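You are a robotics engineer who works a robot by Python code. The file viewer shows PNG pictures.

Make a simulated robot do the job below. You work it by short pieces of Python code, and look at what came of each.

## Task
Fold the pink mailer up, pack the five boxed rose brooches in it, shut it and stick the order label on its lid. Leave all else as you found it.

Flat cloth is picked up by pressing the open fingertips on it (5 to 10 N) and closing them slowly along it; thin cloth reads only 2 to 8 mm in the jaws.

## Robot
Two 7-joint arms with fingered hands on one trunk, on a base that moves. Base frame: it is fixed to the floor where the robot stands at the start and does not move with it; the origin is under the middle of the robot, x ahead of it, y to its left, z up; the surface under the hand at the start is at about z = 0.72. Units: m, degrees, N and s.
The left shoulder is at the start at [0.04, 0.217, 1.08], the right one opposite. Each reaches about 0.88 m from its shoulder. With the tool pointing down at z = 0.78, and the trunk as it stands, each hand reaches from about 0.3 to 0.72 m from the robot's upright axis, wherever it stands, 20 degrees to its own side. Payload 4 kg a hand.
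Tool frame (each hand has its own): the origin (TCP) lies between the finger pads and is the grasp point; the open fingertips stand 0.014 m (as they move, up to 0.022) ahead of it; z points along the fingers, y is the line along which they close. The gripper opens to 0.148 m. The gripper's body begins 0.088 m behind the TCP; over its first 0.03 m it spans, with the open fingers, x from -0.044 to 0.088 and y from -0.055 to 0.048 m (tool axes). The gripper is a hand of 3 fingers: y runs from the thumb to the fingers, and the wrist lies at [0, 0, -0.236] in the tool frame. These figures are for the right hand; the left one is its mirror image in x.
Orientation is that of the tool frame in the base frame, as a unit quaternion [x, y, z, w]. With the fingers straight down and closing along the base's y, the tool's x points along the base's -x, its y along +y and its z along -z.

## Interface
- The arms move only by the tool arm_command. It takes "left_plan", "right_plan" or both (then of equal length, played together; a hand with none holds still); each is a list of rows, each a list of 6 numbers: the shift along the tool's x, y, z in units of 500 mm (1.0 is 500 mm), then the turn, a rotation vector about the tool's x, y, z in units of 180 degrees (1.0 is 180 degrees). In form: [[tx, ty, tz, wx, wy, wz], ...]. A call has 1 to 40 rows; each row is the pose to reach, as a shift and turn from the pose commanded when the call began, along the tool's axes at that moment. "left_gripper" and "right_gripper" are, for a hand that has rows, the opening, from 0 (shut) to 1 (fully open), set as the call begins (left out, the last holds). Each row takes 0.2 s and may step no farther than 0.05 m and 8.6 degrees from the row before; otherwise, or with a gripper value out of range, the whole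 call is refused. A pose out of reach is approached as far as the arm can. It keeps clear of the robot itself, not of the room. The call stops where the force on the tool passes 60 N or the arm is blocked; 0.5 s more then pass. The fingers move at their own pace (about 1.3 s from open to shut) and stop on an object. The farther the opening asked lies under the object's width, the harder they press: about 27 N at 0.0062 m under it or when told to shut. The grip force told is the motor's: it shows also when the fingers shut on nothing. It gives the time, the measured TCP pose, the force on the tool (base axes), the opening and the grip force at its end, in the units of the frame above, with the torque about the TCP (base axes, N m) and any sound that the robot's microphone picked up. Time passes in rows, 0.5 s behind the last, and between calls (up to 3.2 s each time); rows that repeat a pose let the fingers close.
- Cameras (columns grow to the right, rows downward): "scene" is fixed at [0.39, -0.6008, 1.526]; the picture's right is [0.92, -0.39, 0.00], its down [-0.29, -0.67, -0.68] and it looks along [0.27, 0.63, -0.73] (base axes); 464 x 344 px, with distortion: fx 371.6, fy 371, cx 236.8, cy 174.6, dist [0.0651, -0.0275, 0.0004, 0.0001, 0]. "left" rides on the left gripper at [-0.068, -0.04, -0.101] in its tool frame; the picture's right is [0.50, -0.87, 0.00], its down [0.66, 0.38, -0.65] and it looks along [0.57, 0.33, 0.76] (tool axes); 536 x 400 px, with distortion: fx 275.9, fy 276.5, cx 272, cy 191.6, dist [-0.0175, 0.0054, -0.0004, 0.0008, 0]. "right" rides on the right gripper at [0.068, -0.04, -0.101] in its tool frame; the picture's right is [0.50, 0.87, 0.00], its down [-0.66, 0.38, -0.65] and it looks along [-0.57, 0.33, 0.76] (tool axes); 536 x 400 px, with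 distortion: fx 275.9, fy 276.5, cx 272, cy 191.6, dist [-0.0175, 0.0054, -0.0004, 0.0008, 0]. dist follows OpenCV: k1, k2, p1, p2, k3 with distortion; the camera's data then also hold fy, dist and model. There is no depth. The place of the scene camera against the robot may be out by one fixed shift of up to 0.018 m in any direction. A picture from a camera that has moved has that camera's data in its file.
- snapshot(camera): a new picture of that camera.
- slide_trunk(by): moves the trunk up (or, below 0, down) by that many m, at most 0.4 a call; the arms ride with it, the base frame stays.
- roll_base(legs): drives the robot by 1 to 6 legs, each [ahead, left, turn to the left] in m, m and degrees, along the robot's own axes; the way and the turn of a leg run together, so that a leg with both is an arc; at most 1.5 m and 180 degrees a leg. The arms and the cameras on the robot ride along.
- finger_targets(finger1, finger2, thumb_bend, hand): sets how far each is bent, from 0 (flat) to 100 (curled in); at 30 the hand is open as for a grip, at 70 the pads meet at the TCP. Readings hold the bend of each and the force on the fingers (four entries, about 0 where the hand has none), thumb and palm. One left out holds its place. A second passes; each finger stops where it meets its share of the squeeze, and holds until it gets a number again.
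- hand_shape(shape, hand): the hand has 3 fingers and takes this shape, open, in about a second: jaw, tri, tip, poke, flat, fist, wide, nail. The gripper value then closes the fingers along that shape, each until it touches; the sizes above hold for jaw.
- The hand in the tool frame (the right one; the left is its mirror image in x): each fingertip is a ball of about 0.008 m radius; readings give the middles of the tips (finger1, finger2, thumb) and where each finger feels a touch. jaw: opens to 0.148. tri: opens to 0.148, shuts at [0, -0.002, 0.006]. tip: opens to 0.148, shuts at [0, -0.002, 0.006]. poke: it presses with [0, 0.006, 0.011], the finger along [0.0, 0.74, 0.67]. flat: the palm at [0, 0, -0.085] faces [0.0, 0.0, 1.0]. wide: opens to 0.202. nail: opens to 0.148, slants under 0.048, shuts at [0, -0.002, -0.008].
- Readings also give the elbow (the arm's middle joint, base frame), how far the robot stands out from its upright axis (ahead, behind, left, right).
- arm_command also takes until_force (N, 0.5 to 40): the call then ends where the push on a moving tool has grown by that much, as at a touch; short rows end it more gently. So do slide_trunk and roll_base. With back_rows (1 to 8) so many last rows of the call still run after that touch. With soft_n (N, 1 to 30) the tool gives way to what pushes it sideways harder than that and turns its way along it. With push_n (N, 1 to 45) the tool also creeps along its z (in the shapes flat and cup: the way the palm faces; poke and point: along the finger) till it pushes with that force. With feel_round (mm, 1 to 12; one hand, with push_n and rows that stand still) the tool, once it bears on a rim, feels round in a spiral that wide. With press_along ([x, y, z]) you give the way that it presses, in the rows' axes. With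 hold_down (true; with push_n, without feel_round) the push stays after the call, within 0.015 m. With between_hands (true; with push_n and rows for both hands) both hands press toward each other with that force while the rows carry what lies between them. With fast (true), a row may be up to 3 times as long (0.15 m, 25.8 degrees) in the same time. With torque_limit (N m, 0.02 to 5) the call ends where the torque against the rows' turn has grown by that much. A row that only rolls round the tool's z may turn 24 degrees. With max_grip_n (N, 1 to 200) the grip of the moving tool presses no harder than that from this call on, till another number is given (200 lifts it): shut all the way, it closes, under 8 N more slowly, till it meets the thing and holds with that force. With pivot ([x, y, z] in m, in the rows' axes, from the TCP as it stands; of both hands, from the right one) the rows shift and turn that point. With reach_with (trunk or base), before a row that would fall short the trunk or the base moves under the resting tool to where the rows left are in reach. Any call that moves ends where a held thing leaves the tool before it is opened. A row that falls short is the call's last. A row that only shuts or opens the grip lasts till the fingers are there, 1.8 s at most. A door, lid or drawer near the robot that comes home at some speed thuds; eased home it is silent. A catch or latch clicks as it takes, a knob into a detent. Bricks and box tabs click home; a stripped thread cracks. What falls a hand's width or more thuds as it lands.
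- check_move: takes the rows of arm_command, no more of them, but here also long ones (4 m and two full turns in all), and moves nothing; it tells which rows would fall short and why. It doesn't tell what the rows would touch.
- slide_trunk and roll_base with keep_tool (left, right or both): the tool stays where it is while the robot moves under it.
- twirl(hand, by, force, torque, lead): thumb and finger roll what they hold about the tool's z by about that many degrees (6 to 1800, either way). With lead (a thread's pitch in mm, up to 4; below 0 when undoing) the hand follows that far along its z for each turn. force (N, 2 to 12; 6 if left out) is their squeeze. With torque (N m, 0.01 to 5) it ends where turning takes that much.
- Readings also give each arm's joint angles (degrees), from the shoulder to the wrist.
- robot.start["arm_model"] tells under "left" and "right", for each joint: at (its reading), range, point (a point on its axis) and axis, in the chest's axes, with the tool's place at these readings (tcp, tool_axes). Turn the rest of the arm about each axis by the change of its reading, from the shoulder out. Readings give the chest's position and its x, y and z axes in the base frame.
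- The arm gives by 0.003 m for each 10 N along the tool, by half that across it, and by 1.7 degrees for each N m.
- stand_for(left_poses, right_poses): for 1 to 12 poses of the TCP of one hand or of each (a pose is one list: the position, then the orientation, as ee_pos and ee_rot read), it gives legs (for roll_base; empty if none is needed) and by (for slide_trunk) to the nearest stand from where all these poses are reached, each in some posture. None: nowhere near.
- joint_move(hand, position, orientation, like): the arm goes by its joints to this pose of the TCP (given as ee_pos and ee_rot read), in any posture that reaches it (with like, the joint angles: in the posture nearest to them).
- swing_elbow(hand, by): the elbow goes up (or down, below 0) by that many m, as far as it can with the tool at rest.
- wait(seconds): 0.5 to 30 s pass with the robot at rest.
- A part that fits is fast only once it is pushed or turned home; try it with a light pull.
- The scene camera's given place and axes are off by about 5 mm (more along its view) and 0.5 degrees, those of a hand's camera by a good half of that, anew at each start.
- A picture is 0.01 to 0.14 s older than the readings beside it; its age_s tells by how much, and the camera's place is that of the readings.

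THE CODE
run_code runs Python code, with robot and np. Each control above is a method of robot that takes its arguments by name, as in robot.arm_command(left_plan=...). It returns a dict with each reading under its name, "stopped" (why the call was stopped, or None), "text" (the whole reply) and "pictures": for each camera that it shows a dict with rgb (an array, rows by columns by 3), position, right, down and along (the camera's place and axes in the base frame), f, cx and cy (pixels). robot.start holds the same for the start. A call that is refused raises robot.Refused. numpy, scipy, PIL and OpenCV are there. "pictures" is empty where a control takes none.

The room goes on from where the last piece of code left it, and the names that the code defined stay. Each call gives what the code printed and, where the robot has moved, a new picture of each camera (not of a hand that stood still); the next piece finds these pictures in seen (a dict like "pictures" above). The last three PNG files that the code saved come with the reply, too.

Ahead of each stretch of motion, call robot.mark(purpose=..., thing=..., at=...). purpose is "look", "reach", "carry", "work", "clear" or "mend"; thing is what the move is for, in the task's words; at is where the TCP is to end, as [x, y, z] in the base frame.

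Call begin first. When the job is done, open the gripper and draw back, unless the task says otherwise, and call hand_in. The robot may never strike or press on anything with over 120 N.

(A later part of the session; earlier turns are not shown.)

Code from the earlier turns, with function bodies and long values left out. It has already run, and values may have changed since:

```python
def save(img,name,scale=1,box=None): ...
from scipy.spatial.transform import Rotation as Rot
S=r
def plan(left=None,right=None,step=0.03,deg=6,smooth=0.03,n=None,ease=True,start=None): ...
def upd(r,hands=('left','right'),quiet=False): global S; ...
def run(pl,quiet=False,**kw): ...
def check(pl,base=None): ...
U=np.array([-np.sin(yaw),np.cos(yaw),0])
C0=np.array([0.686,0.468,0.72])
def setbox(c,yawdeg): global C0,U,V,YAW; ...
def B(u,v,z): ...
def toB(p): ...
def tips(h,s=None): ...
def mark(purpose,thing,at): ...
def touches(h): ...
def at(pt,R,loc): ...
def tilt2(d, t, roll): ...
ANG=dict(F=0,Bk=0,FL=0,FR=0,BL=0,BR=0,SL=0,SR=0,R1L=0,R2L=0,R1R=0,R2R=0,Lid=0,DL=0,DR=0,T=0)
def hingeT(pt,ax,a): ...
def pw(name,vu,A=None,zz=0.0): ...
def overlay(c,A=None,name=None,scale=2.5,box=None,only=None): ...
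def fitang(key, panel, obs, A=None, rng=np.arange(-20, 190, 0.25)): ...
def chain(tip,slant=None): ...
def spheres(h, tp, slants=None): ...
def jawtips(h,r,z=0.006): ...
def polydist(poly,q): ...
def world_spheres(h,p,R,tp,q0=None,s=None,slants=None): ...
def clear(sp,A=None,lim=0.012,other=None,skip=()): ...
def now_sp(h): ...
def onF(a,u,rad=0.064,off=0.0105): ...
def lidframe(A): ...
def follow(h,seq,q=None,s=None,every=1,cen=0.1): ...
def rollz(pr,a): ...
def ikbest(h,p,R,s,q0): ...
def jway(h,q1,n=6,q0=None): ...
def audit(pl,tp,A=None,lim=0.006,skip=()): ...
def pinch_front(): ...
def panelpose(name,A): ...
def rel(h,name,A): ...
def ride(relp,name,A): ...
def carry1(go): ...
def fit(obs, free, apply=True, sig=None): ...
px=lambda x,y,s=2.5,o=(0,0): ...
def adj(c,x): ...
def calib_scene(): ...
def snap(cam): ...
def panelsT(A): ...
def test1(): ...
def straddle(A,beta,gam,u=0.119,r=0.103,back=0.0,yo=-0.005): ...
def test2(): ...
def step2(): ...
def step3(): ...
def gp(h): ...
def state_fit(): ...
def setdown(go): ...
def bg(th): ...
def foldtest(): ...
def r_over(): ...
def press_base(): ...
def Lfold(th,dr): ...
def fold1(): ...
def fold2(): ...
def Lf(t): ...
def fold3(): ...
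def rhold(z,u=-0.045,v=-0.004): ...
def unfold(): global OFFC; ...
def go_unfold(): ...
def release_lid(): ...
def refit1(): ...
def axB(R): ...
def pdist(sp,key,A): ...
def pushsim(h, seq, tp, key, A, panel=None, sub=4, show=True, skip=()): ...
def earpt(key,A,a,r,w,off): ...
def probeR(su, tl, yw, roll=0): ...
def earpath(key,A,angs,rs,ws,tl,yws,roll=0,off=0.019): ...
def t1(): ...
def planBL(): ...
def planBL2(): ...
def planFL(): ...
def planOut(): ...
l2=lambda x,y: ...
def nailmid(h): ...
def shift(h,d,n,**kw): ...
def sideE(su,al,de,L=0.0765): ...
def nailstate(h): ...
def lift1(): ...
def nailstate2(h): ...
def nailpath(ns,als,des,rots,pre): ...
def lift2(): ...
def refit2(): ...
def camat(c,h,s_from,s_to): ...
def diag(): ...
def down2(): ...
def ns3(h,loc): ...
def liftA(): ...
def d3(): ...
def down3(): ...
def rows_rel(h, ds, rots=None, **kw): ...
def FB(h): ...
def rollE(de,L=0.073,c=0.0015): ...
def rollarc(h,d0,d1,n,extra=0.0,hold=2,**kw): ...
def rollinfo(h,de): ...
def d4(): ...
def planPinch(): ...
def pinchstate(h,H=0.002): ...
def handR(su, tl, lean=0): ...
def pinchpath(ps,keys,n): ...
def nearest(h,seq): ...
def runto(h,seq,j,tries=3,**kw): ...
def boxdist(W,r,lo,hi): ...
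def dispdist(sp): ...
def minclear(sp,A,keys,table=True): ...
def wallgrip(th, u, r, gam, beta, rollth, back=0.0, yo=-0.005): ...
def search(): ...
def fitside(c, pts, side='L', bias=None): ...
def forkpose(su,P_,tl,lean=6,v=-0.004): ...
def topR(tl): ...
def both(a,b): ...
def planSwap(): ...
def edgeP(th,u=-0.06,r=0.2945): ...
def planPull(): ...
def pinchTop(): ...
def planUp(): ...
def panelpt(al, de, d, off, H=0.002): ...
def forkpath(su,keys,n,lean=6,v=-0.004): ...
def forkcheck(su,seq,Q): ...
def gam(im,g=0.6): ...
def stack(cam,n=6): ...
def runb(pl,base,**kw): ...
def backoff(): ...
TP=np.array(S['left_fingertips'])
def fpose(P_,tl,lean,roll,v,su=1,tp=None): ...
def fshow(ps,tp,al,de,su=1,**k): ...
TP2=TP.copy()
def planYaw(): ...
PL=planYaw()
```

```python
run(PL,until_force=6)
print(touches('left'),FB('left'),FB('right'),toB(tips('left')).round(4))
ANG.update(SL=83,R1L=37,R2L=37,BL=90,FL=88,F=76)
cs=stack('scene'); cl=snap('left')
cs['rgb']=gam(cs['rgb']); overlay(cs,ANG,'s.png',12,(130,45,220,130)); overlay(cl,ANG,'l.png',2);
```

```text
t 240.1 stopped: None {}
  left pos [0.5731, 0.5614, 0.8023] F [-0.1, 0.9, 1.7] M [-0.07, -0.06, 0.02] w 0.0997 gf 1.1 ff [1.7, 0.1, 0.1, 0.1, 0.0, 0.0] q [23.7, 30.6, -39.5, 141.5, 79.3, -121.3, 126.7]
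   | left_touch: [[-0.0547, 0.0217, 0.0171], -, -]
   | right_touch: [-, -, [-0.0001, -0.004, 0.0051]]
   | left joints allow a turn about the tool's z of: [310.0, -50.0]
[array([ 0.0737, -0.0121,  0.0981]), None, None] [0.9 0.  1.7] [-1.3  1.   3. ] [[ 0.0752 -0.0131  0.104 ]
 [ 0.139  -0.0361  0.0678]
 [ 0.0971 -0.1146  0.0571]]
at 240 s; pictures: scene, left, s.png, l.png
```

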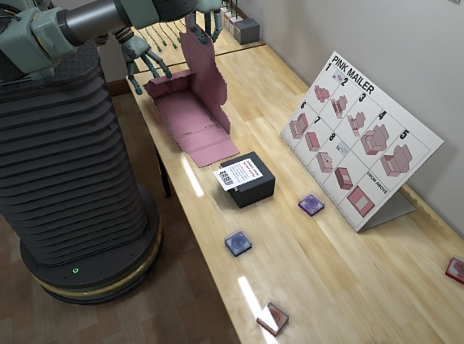

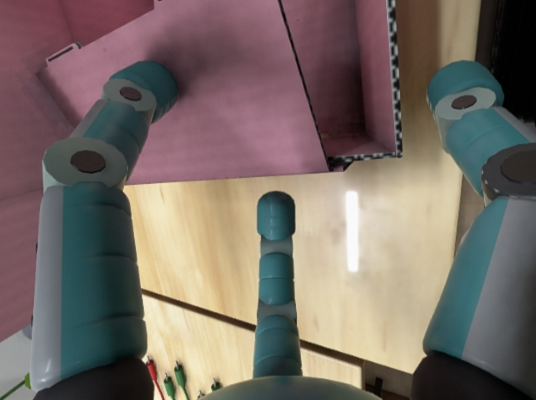

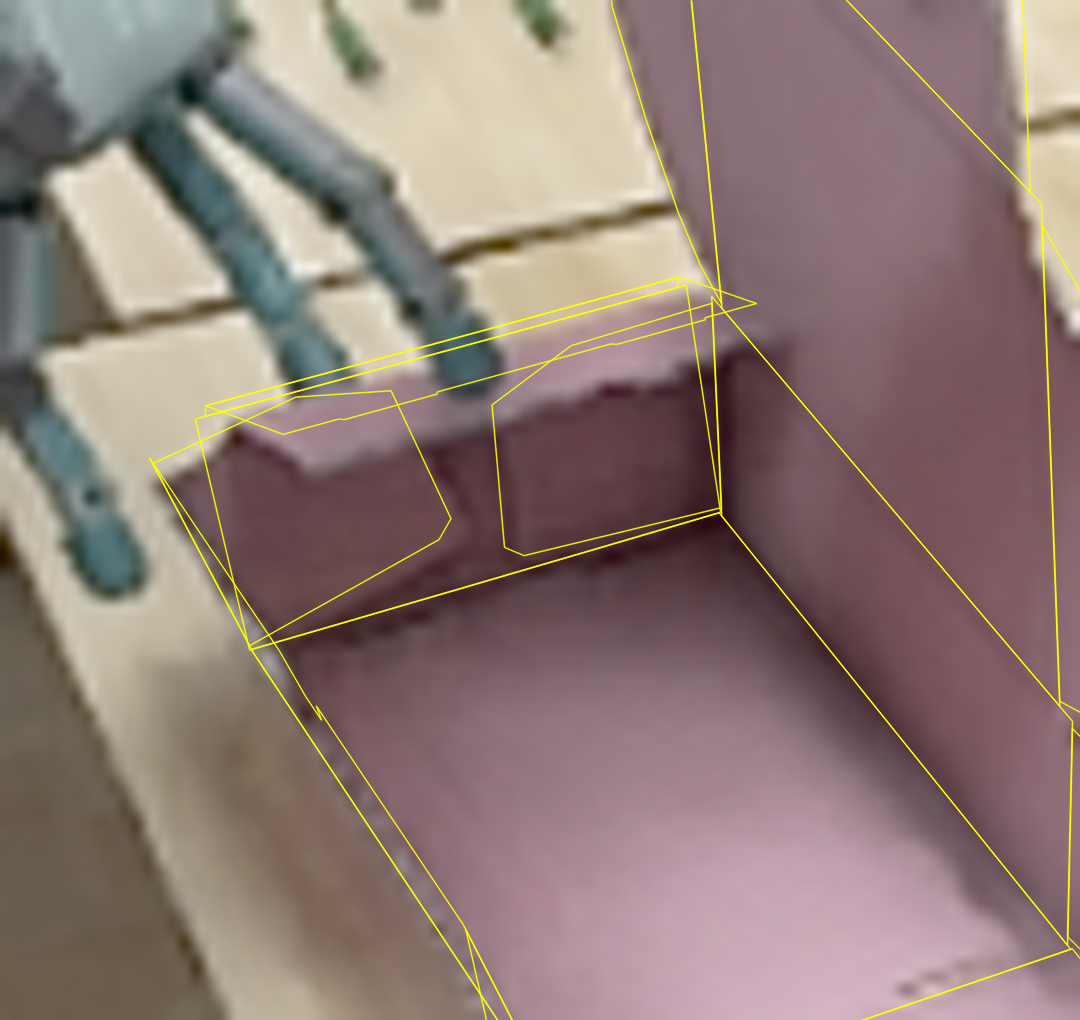

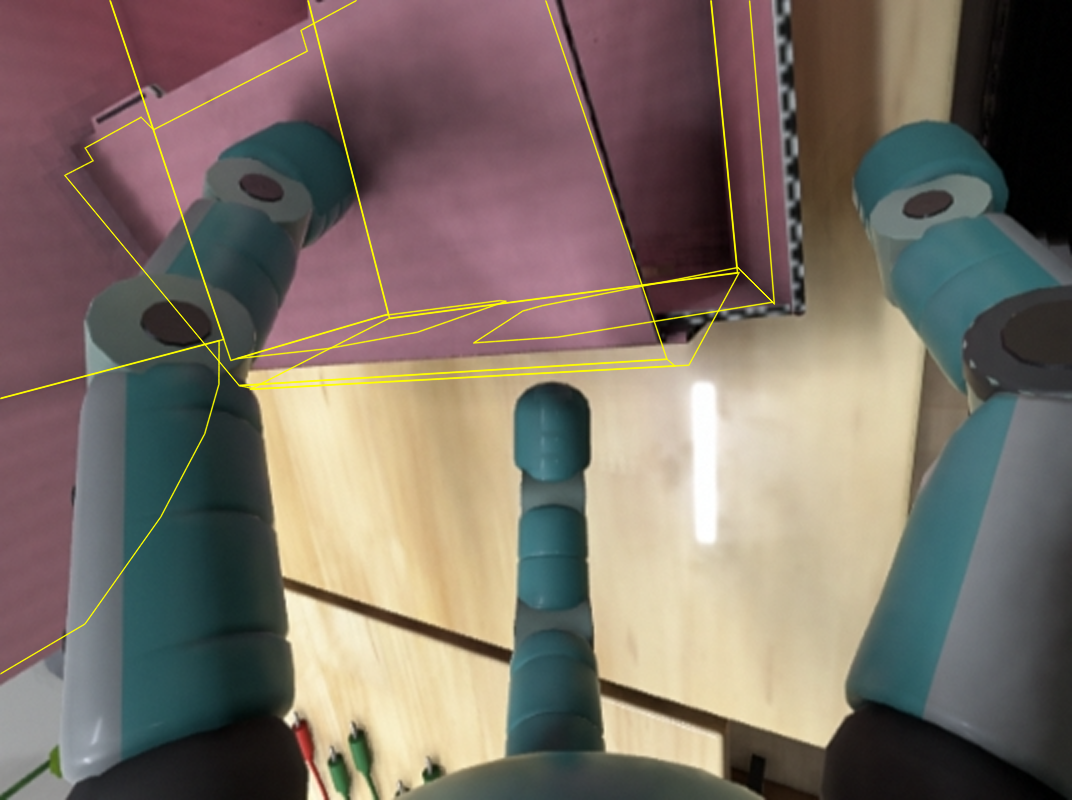

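```python
upd(robot.finger_targets(thumb_bend=49,hand='left'),('left',)); print(S['left_fingertips'])
print(touches('left'),FB('left'),FB('right'),toB(tips('left')).round(4))
ANG.update(SL=88,R1L=37,R2L=37,BL=90,FL=90,F=88)
cs=stack('scene'); cl=snap('left')
cs['rgb']=gam(cs['rgb']); overlay(cs,ANG,'s.png',12,(130,45,220,130)); overlay(cl,ANG,'l.png',2);
```

```text
t 242.0 stopped: None {}
  left pos [0.5746, 0.5624, 0.8016] F [0.0, 0.4, 1.2] M [-0.07, -0.04, 0.05] w 0.0745 gf 0.0 ff [1.5, 0.0, 0.1, 0.0, 0.1, 0.0] q [23.5, 30.6, -39.4, 141.3, 79.1, -121.1, 126.4]
   | left_mean force: [-0.48, 0.66, 1.04]
   | left_touch: [[-0.054, 0.021, 0.018], -, -]
   | right_mean force: [0.19, -0.51, 2.99]
   | right_touch: [-, -, [-0.0006, -0.0045, 0.005]]
[[-0.0554, 0.0228, 0.0116], [0.0196, 0.0107, 0.0063], [0.0003, -0.0477, 0.0062]]
[array([ 0.0744, -0.011 ,  0.096 ]), None, None] [0.4 0.  1.2] [-0.7  0.1  3.2] [[ 0.0765 -0.0113  0.1025]
 [ 0.1398 -0.0345  0.0672]
 [ 0.107  -0.0863  0.0631]]
at 242 s; pictures: scene, left, s.png, l.png
```

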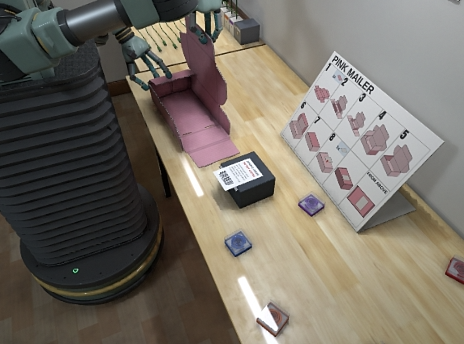

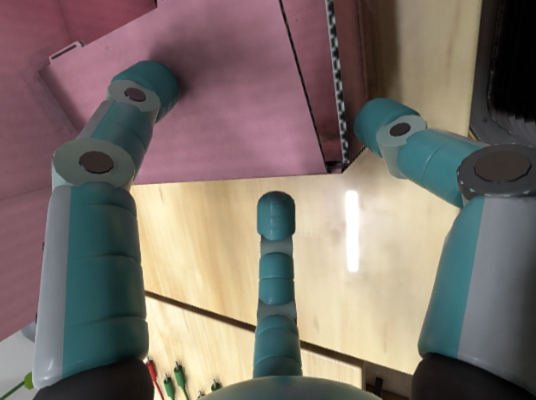

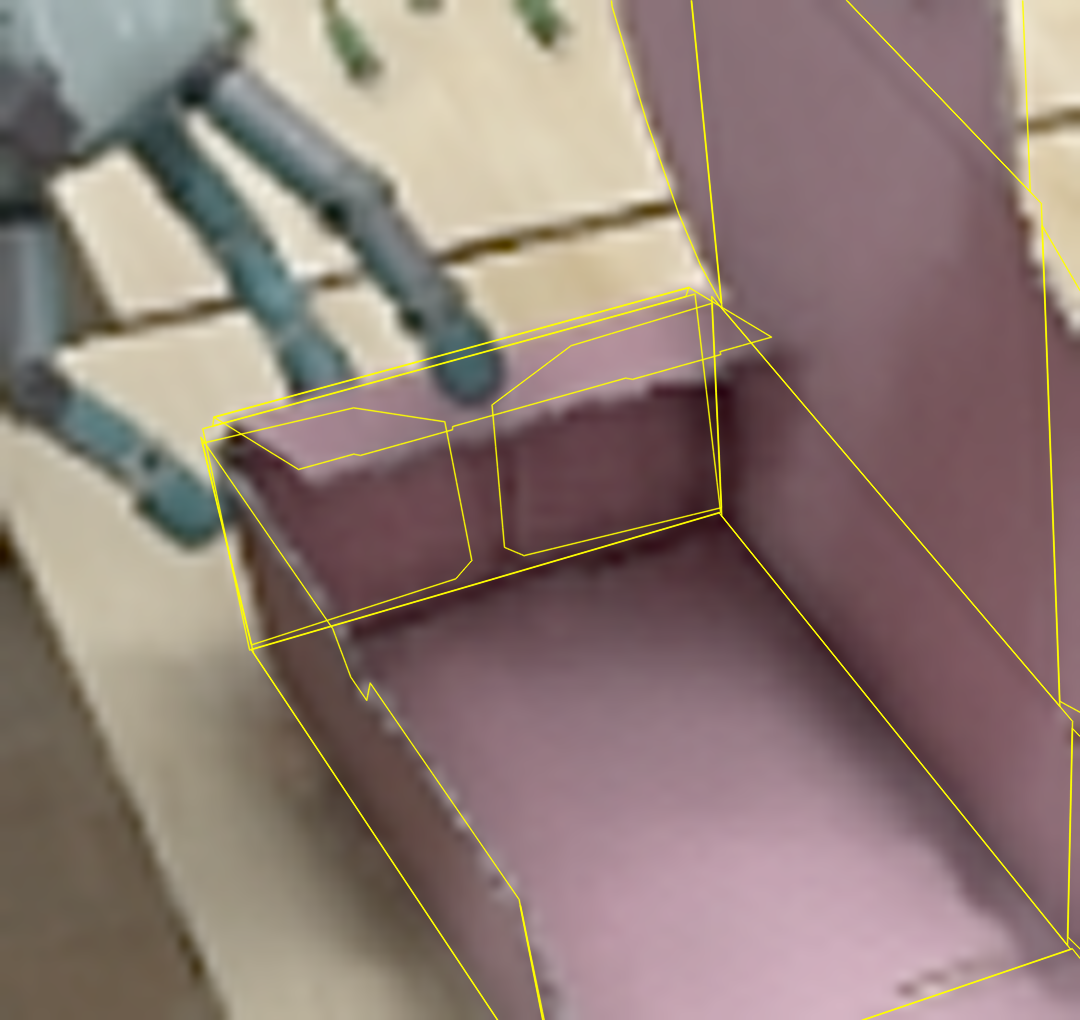

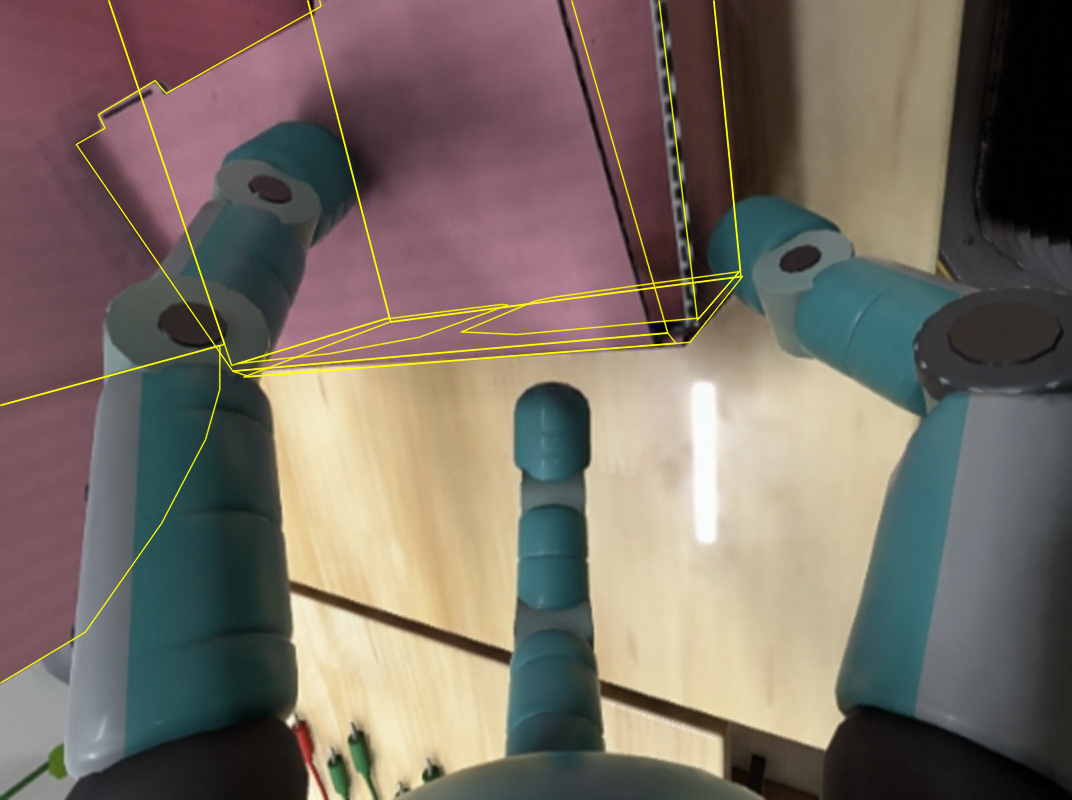

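```python
upd(robot.finger_targets(finger2=65,hand='left'),('left',)); print(S['left_fingertips'])
print(touches('left'),FB('left'),toB(tips('left')).round(4))
TP=np.array(S['left_fingertips'])
def bposes(K,su=1):
    # the backing finger's tip at (u,v,z), with tilt, lean, roll
    return [at(B(su*u,v,z),Rot.from_rotvec(U*np.radians(-le))*tilt2(-su*U,tl,ro*su),TP[1]) for u,v,z,tl,le,ro in K]
def solve_de(ps,al,su=1):
    h='left' if su>0 else 'right'; sd='L' if su>0 else 'R'; sp=world_spheres(h,ps[0]-su*0.001*U,ps[1],TP)
    m=[i for i,n in enumerate(sp[0]) if n.startswith('f1')]; sp=([sp[0][i] for i in m],sp[1][m],sp[2][m])
    for de in np.arange(190,40,-1.0):
        A=dict(ANG); A['S'+sd]=al; A['R1'+sd]=A['R2'+sd]=de/2
        d,nm,L=pdist(sp,'R2'+sd,A)
        if d<0: return de,round(abs(L[1])-0.2015,4)
    return None,None
KK=[(0.1335,-0.0355,0.066,25,22,-108),(0.1332,-0.037,0.060,18,21,-108),(0.1328,-0.038,0.054,11,19,-107),(0.1326,-0.038,0.049,5,16,-106),(0.1324,-0.038,0.044,0,13,-105),(0.1324,-0.038,0.040,-2,11,-105)]
for ps in bposes(KK):
    de,d=solve_de(ps,88); print(d,end=' '); fshow(ps,TP,88,de or 0)
```

```text
t 242.8 stopped: None {}
  left pos [0.5744, 0.5624, 0.8014] F [-0.1, 0.3, 1.0] M [-0.09, -0.06, 0.02] w 0.0745 gf 0.7 ff [1.7, 0.1, 0.0, 0.0, 0.0, 0.0] q [23.5, 30.6, -39.4, 141.3, 79.0, -121.1, 126.4]
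   | left_mean force: [0.31, 0.58, 1.26]
   | left_touch: [[-0.0535, 0.0212, 0.0192], -, -]
   | right_mean force: [0.09, -0.51, 2.87]
   | right_touch: [-, -, [-0.001, -0.0042, 0.0051]]
[[-0.0551, 0.0223, 0.013], [0.0152, 0.008, 0.006], [0.0003, -0.0477, 0.0062]]
[array([ 0.0746, -0.0105,  0.0947]), None, None] [ 0.3 -0.1  1. ] [[ 0.0762 -0.0114  0.101 ]
 [ 0.1355 -0.0367  0.0687]
 [ 0.1068 -0.0864  0.0629]]
0.0439 88 81.0 [[0.074, -0.01, 0.098], [0.133, -0.036, 0.066], [0.105, -0.085, 0.06]] th-tip:F=-4 f1-tip:R2L=-0 f2-tip:SL=0 f2-tip:R1L=4 f2-tip:FL=5 th-tip:FL=6 th-mid:F=6
0.042 88 97.0 [[0.072, -0.009, 0.084], [0.133, -0.037, 0.06], [0.103, -0.086, 0.052]] th-tip:F=-3 f1-tip:R2L=-1 f2-tip:SL=0 f2-tip:FL=4 th-mid:F=6 f2-tip:R1L=8
0.0437 88 114.0 [[0.07, -0.007, 0.07], [0.133, -0.038, 0.054], [0.103, -0.086, 0.043]] th-tip:F=-2 f1-tip:R2L=-1 f2-tip:SL=-0 f2-tip:FL=4 th-mid:F=6
0.0478 88 128.0 [[0.069, -0.006, 0.057], [0.133, -0.038, 0.049], [0.103, -0.086, 0.038]] th-tip:F=-2 f1-tip:R2L=-1 f2-tip:SL=-0 f2-tip:FL=4 th-mid:F=5
0.0541 88 137.0 [[0.068, -0.005, 0.044], [0.132, -0.038, 0.044], [0.104, -0.087, 0.033]] f1-tip:R2L=-2 th-tip:F=-1 f2-tip:SL=-0 f2-tip:FL=3 th-mid:F=5 f2-mid:SL=7
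0.0583 88 142.0 [[0.068, -0.005, 0.037], [0.132, -0.038, 0.04], [0.104, -0.087, 0.029]] f1-tip:R2L=-2 th-tip:F=-1 f2-tip:SL=0 f2-tip:FL=3 th-mid:F=4 f2-mid:SL=6
at 243 s; pictures: scene
```

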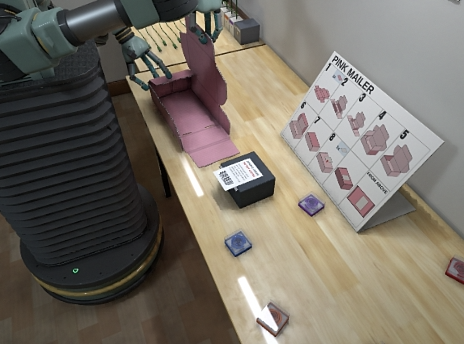

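```python
KK=[(0.1338,-0.037,0.066,24,22,-108),(0.1335,-0.038,0.060,18,21,-108),(0.1330,-0.0395,0.054,11,19,-107),(0.1328,-0.040,0.049,5,16,-106),(0.1326,-0.040,0.044,0,13,-105),(0.1326,-0.040,0.041,-1,12,-105)]
PL=plan(left=bposes(KK),step=0.006,deg=3,smooth=0.003); print(len(PL['left'])); check(PL)
mark('work','left inner wall of the pink mailer',PL['left'][-1][0])
run(PL,until_force=7)
print(touches('left'),FB('left'),FB('right'),toB(tips('left')).round(4))
ANG.update(SL=88,R1L=70,R2L=70)
cs=stack('scene'); cl=snap('left')
cs['rgb']=gam(cs['rgb']); overlay(cs,ANG,'s.png',12,(130,45,220,130)); overlay(cl,ANG,'l.png',2);
```

```text
10
every row is in reach
left fingertips at the last pose, as now bent (base frame): [[0.617, 0.513, 0.762], [0.577, 0.573, 0.763], [0.532, 0.539, 0.752]]
t 245.4 stopped: None {}
  left pos [0.5738, 0.5553, 0.7674] F [-0.2, 0.8, 3.0] M [-0.07, -0.08, -0.01] w 0.0745 gf 1.0 ff [1.4, 0.1, 0.0, 0.0, 0.0, 0.0] q [54.3, 24.5, -76.2, 127.0, 104.5, -141.4, 167.0]
   | left_touch: [[-0.0515, 0.0226, 0.018], -, -]
   | right_touch: [-, -, [0.0005, -0.0042, 0.0058]]
   | left joints allow a turn about the tool's z of: [340.0, -10.0]
[array([ 0.072 , -0.0075,  0.0343]), None, None] [ 0.8 -0.1  3. ] [-0.1  0.1  3.2] [[ 0.067  -0.0079  0.0395]
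 [ 0.1326 -0.0405  0.0406]
 [ 0.104  -0.0894  0.0295]]
at 245 s; pictures: scene, left, s.png, l.png
```

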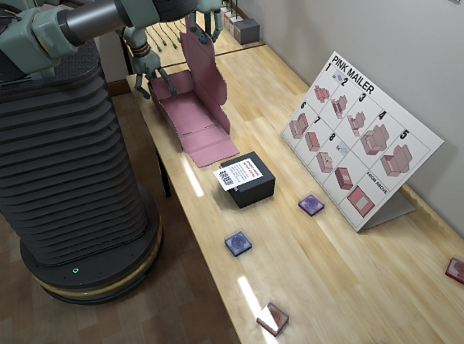

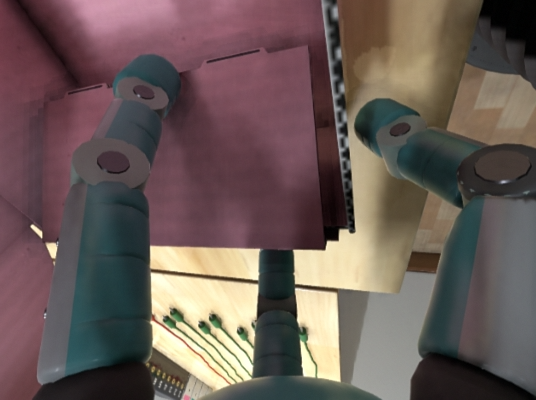

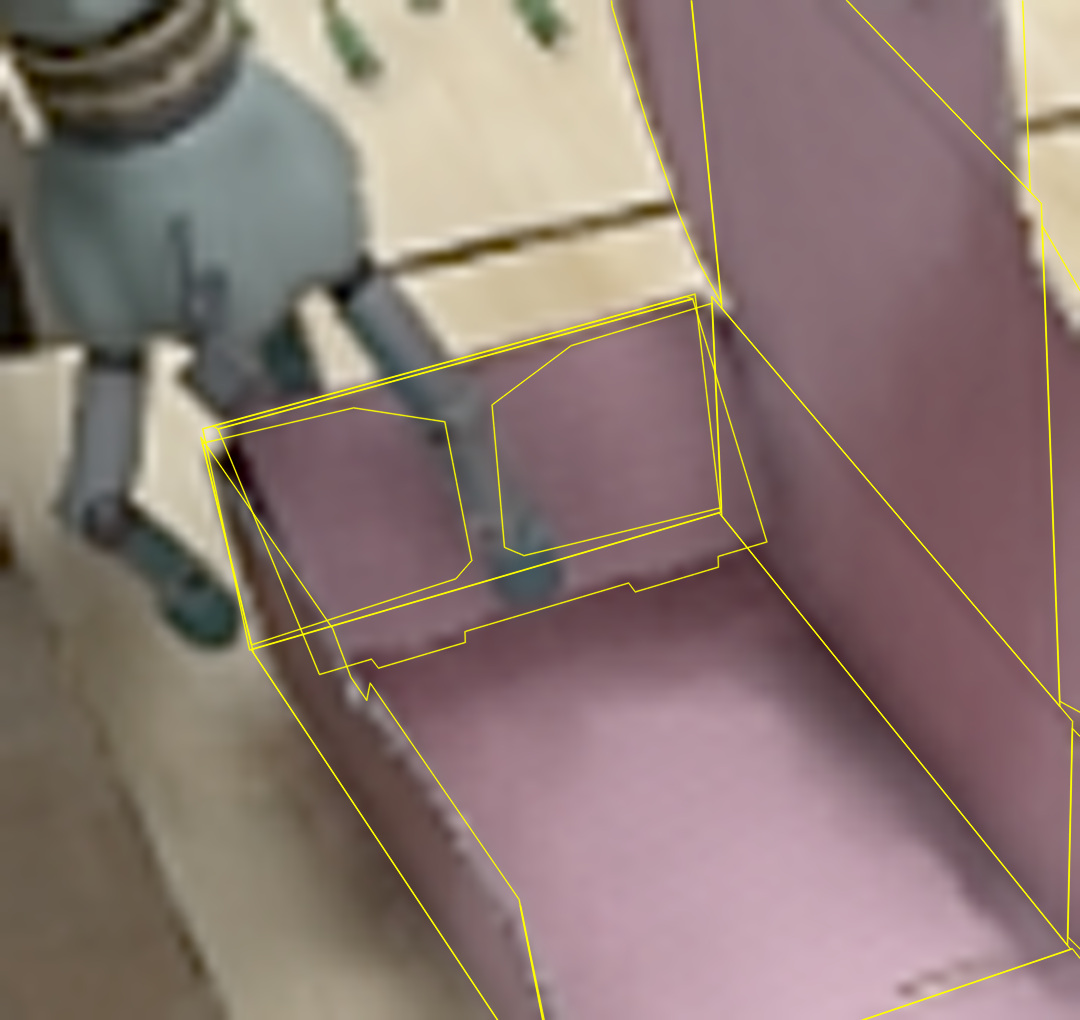

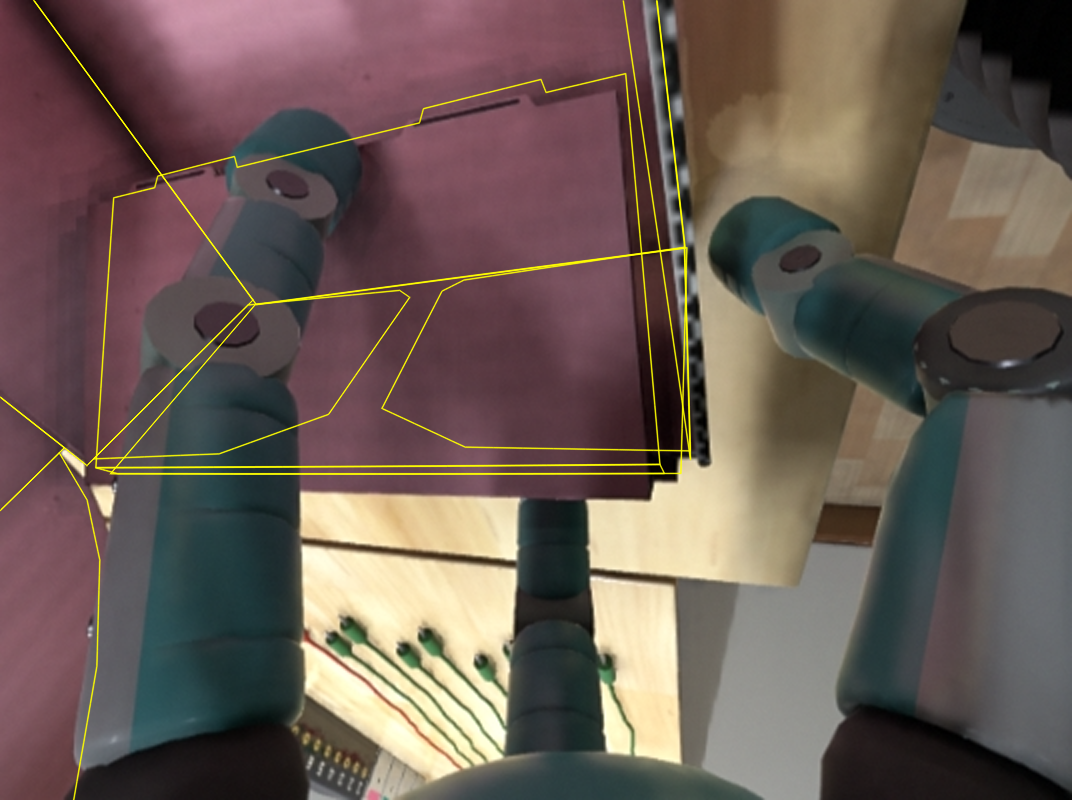

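```python
upd(robot.finger_targets(finger1=74,hand='left'),('left',)); print(S['left_fingertips'],S['left_bend'])
print(touches('left'),FB('left'),FB('right'),toB(tips('left')).round(4))
ANG.update(SL=90,R1L=90,R2L=90,F=86)
cs=stack('scene'); cl=stack('left',3)
cs['rgb']=gam(cs['rgb']); cl['rgb']=gam(cl['rgb']); overlay(cs,ANG,'s.png',12,(130,45,220,130)); save(cl['rgb'],'l.png',2)
```

```text
t 246.4 stopped: None {}
  left pos [0.5735, 0.5558, 0.767] F [-1.5, -0.9, 1.9] M [-0.06, -0.01, -0.05] w 0.0836 gf 0.6 ff [1.3, 0.4, 0.1, 0.0, 0.0, 0.1] q [54.2, 24.5, -76.1, 126.9, 104.5, -141.4, 166.7]
   | left_mean force: [-0.7, -0.43, 1.04]
   | left_touch: [[-0.0548, 0.0317, 0.0166], [0.0074, 0.0066, 0.0054], -]
   | right_mean force: [0.14, 0.29, 3.22]
   | right_touch: [-, -, [0.0004, -0.0043, 0.0048]]
[[-0.059, 0.0322, 0.0119], [0.0152, 0.0091, 0.006], [0.0003, -0.0477, 0.0062]] [37.0, 65.0, 49.0]
[array([0.0716, 0.0014, 0.0369]), array([ 0.1252, -0.0403,  0.0408]), None] [-0.7 -1.6  1.9] [1.4 0.1 2.8] [[ 0.0675  0.0019  0.0418]
 [ 0.1334 -0.0397  0.0405]
 [ 0.1047 -0.0897  0.0292]]
at 246 s; pictures: scene, left, s.png, l.png
```

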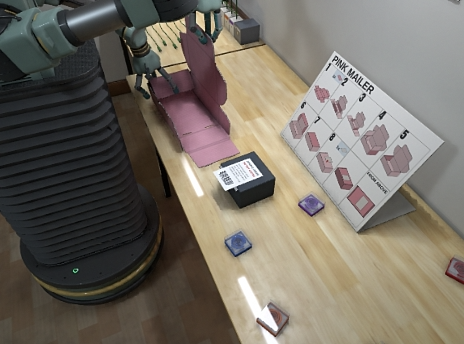

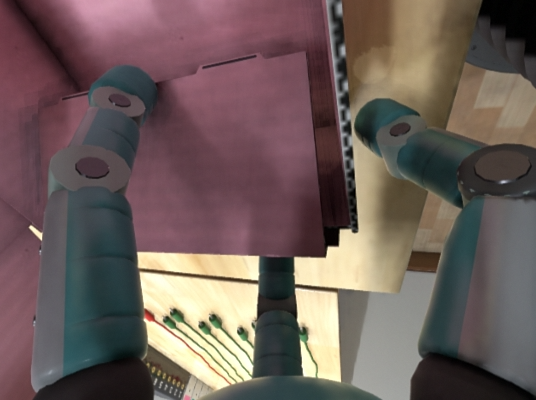

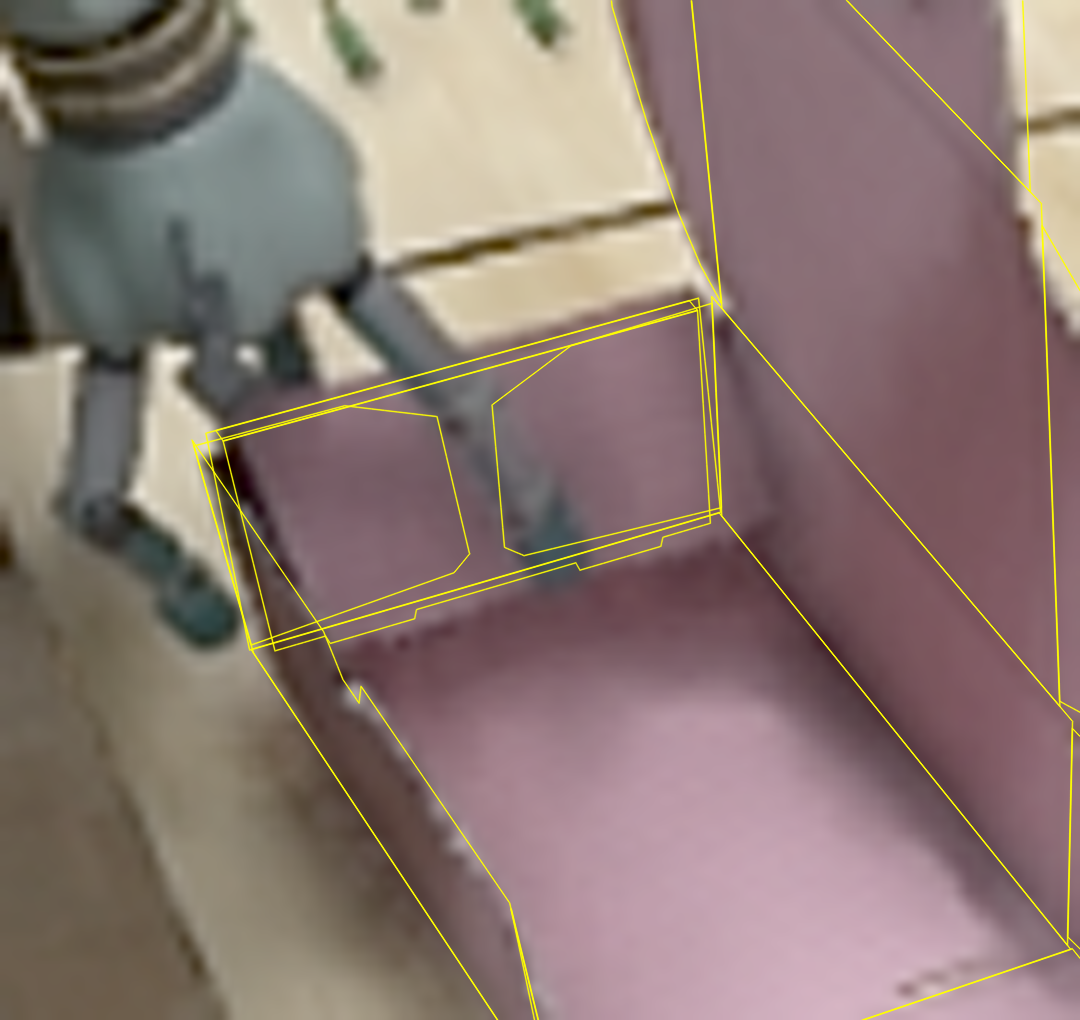

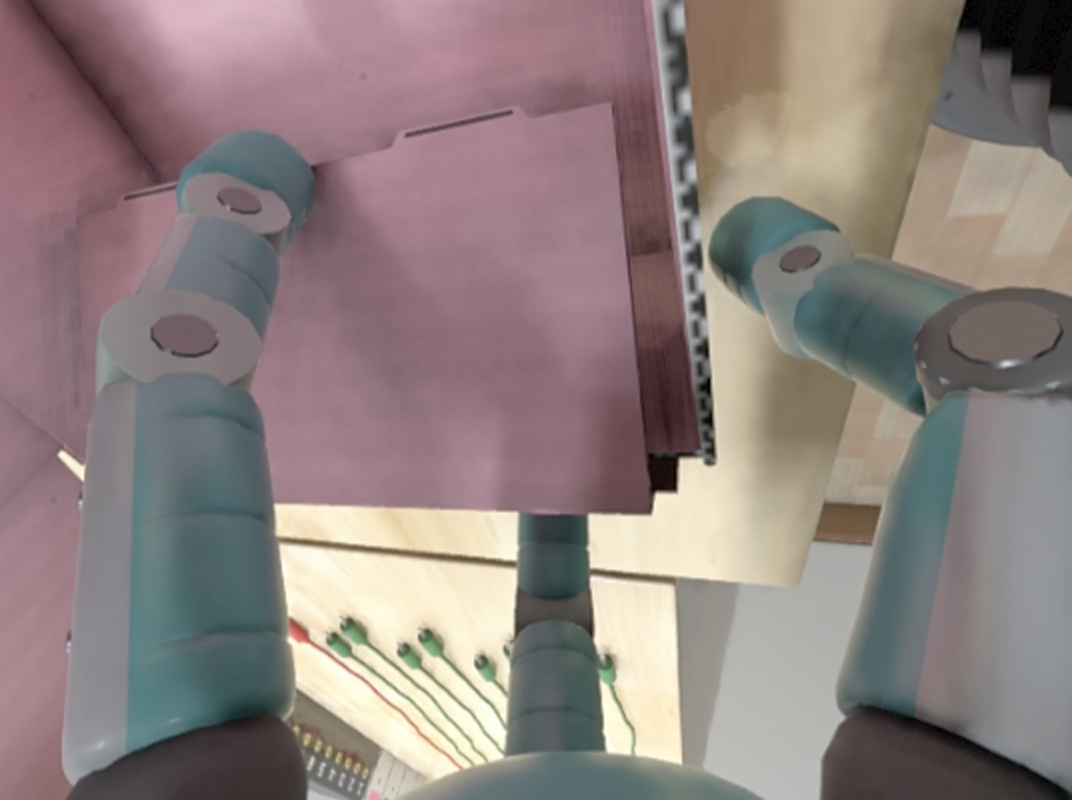

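```python
upd(robot.wait(seconds=1.0),('left',)); print(S['left_fingertips'],S['left_bend'])
print(touches('left'),FB('left'),FB('right'),toB(tips('left')).round(4))
```

```text
t 247.4 stopped: None {}
  left pos [0.5736, 0.5557, 0.767] F [-0.1, 0.4, 0.6] M [-0.04, 0.0, -0.08] w 0.0837 gf 0.9 ff [1.2, 0.1, 0.1, 0.0, 0.1, 0.0] q [54.2, 24.5, -76.1, 126.9, 104.5, -141.4, 166.7]
   | left_mean force: [-0.73, -0.72, 1.09]
   | left_touch: [[-0.0548, 0.0321, 0.017], -, -]
   | right_mean force: [0.07, 0.43, 3.18]
   | right_touch: [-, -, [-0.0007, -0.0032, 0.0053]]
[[-0.059, 0.0322, 0.0119], [0.0155, 0.0093, 0.0066], [0.0003, -0.0477, 0.0062]] [37.0, 65.0, 49.0]
[array([0.0716, 0.002 , 0.0369]), None, None] [ 0.4 -0.1  0.6] [-0.3  0.7  4.2] [[ 0.0675  0.0021  0.042 ]
 [ 0.1336 -0.0394  0.0399]
 [ 0.1045 -0.0895  0.0291]]
at 247 s; pictures: scene
```

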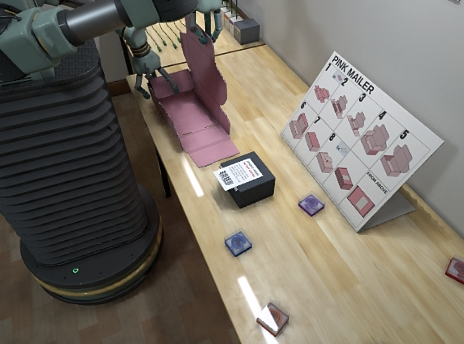

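```python
TP=np.array(S['left_fingertips'])
def planOut2():
    return plan(left=[fpose((0.076,0.040),5,12,-104,0.002),fpose((0.085,0.039),10,12,-102,0.002)],step=0.004,deg=2.5,smooth=0.002)
PL=planOut2(); fshow(PL['left'][-1],TP,86,152); check(PL)
run(PL,until_force=6)
print(touches('left'),FB('left'),FB('right'),toB(tips('left')).round(4))
cs=stack('scene'); cl=stack('left',3)
cs['rgb']=gam(cs['rgb']); cl['rgb']=gam(cl['rgb']); ANG.update(SL=86,R1L=76,R2L=76); overlay(cs,ANG,'s.png',12,(130,45,220,130)); overlay(cl,ANG,'l.png',2);
```

```text
86 152 [[0.085, 0.002, 0.039], [0.153, -0.034, 0.025], [0.127, -0.086, 0.019]] f1-tip:R2L=-1 th-tip:SL=0 th-tip:F=1 th-tip:FL=1 f1-mid:R2L=5 th-mid:SL=7 th-mid:F=7 th-mid:FL=7
every row is in reach
left fingertips at the last pose, as now bent (base frame): [[0.624, 0.53, 0.762], [0.581, 0.594, 0.748], [0.533, 0.562, 0.742]]
t 249.4 stopped: None {}
  left pos [0.5747, 0.5763, 0.754] F [1.8, -2.5, 0.3] M [-0.03, -0.06, -0.1] w 0.087 gf 1.2 ff [2.4, 0.0, 0.0, 0.1, 0.0, 0.1] q [42.1, 33.3, -63.7, 130.7, 88.3, -124.5, 139.5]
   | left_touch: [[-0.0564, 0.0338, 0.0133], -, -]
   | right_touch: [-, -, [-0.0004, -0.0046, 0.0049]]
   | left joints allow a turn about the tool's z of: [310.0, -30.0]
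[array([0.0866, 0.0023, 0.0365]), None, None] [-2.7  1.5  0.3] [ 2.1 -0.2  2.7] [[ 0.0814  0.0028  0.04  ]
 [ 0.152  -0.0352  0.0245]
 [ 0.1262 -0.0871  0.018 ]]
at 249 s; pictures: scene, left, s.png, l.png
```

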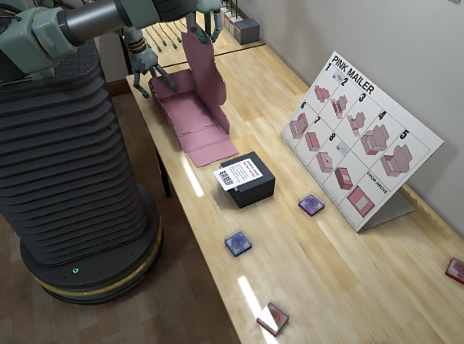

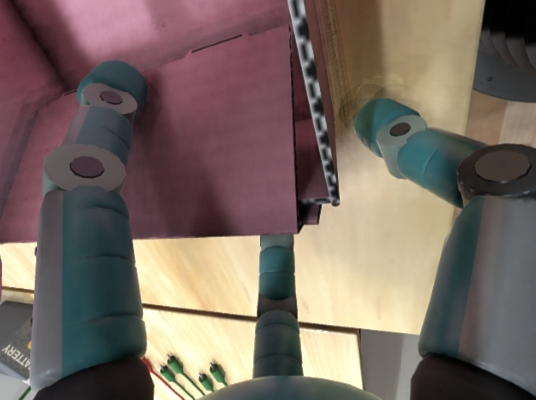

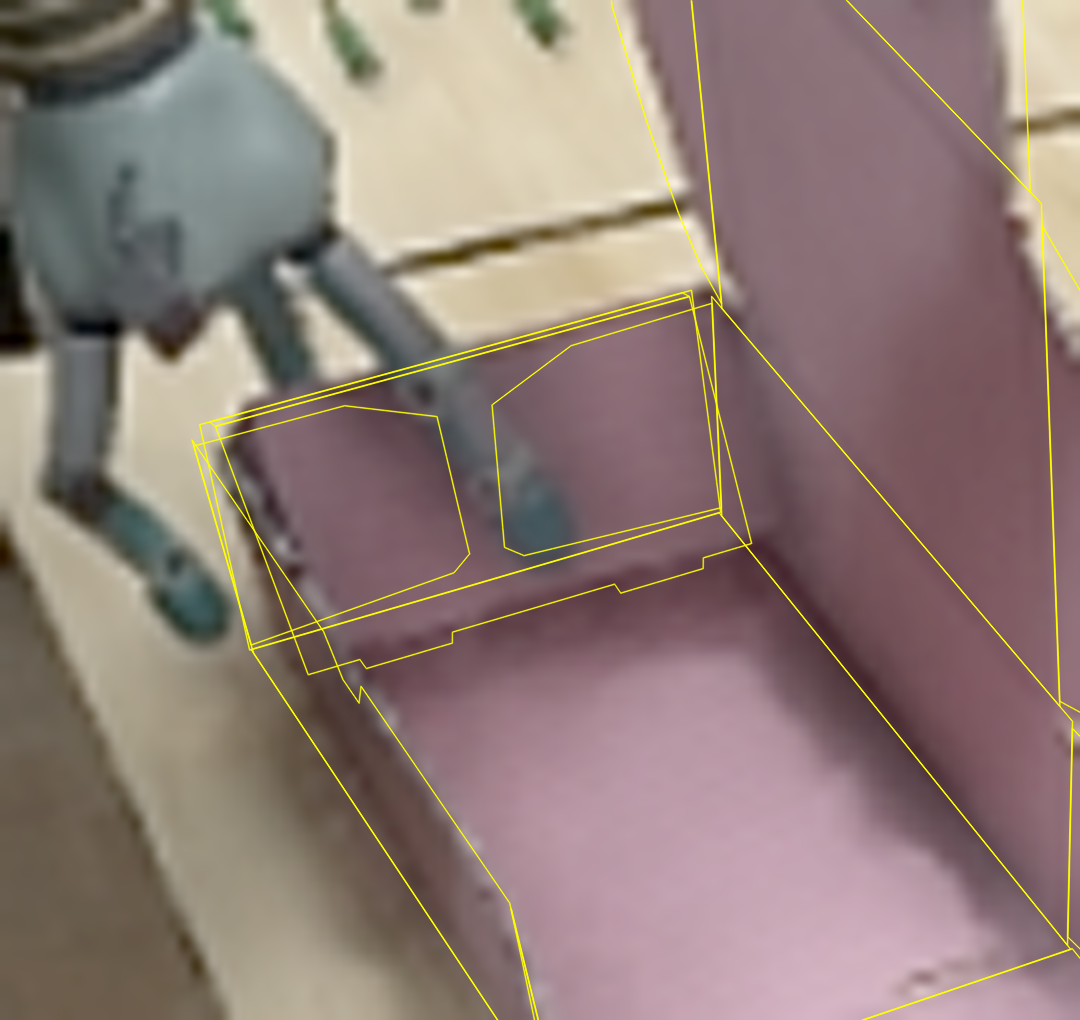

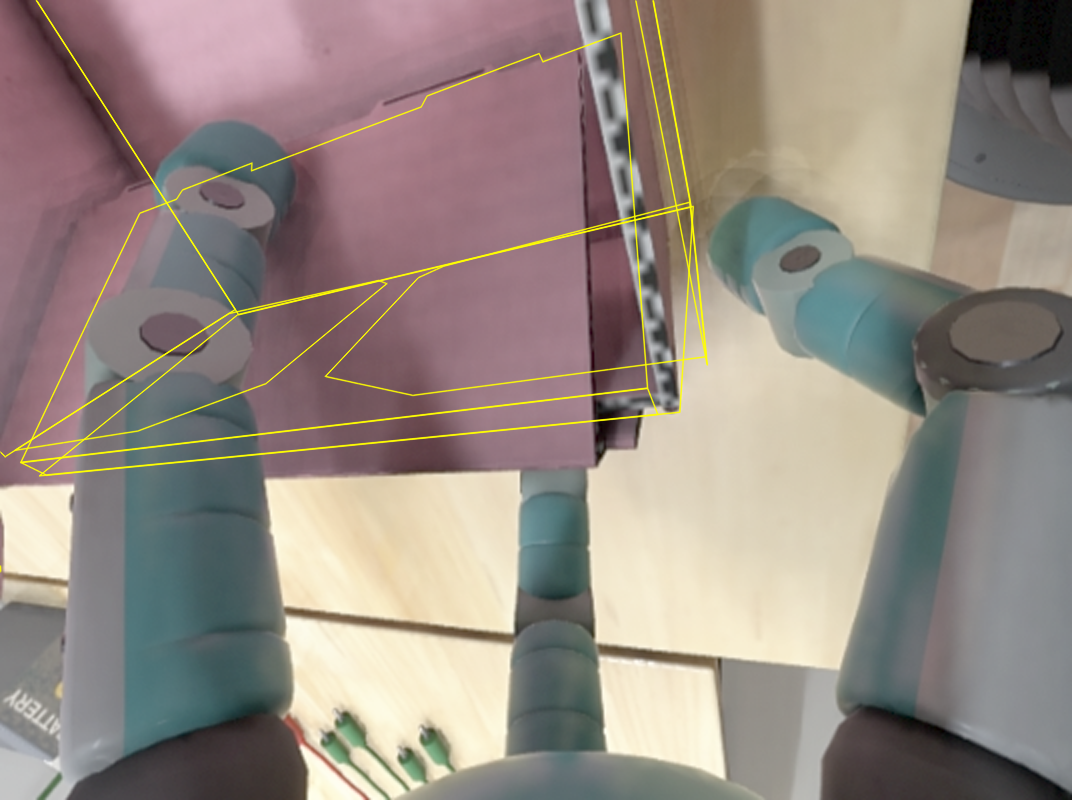

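```python
cr=stack('right',3); save(cr['rgb'],'r.png',4,(40,0,300,190)); save(cs['rgb'],'s.png',8,(125,45,255,175)); save(cl['rgb'],'l.png',2)
```

```text
at 249 s; pictures: r.png, s.png, l.png
```

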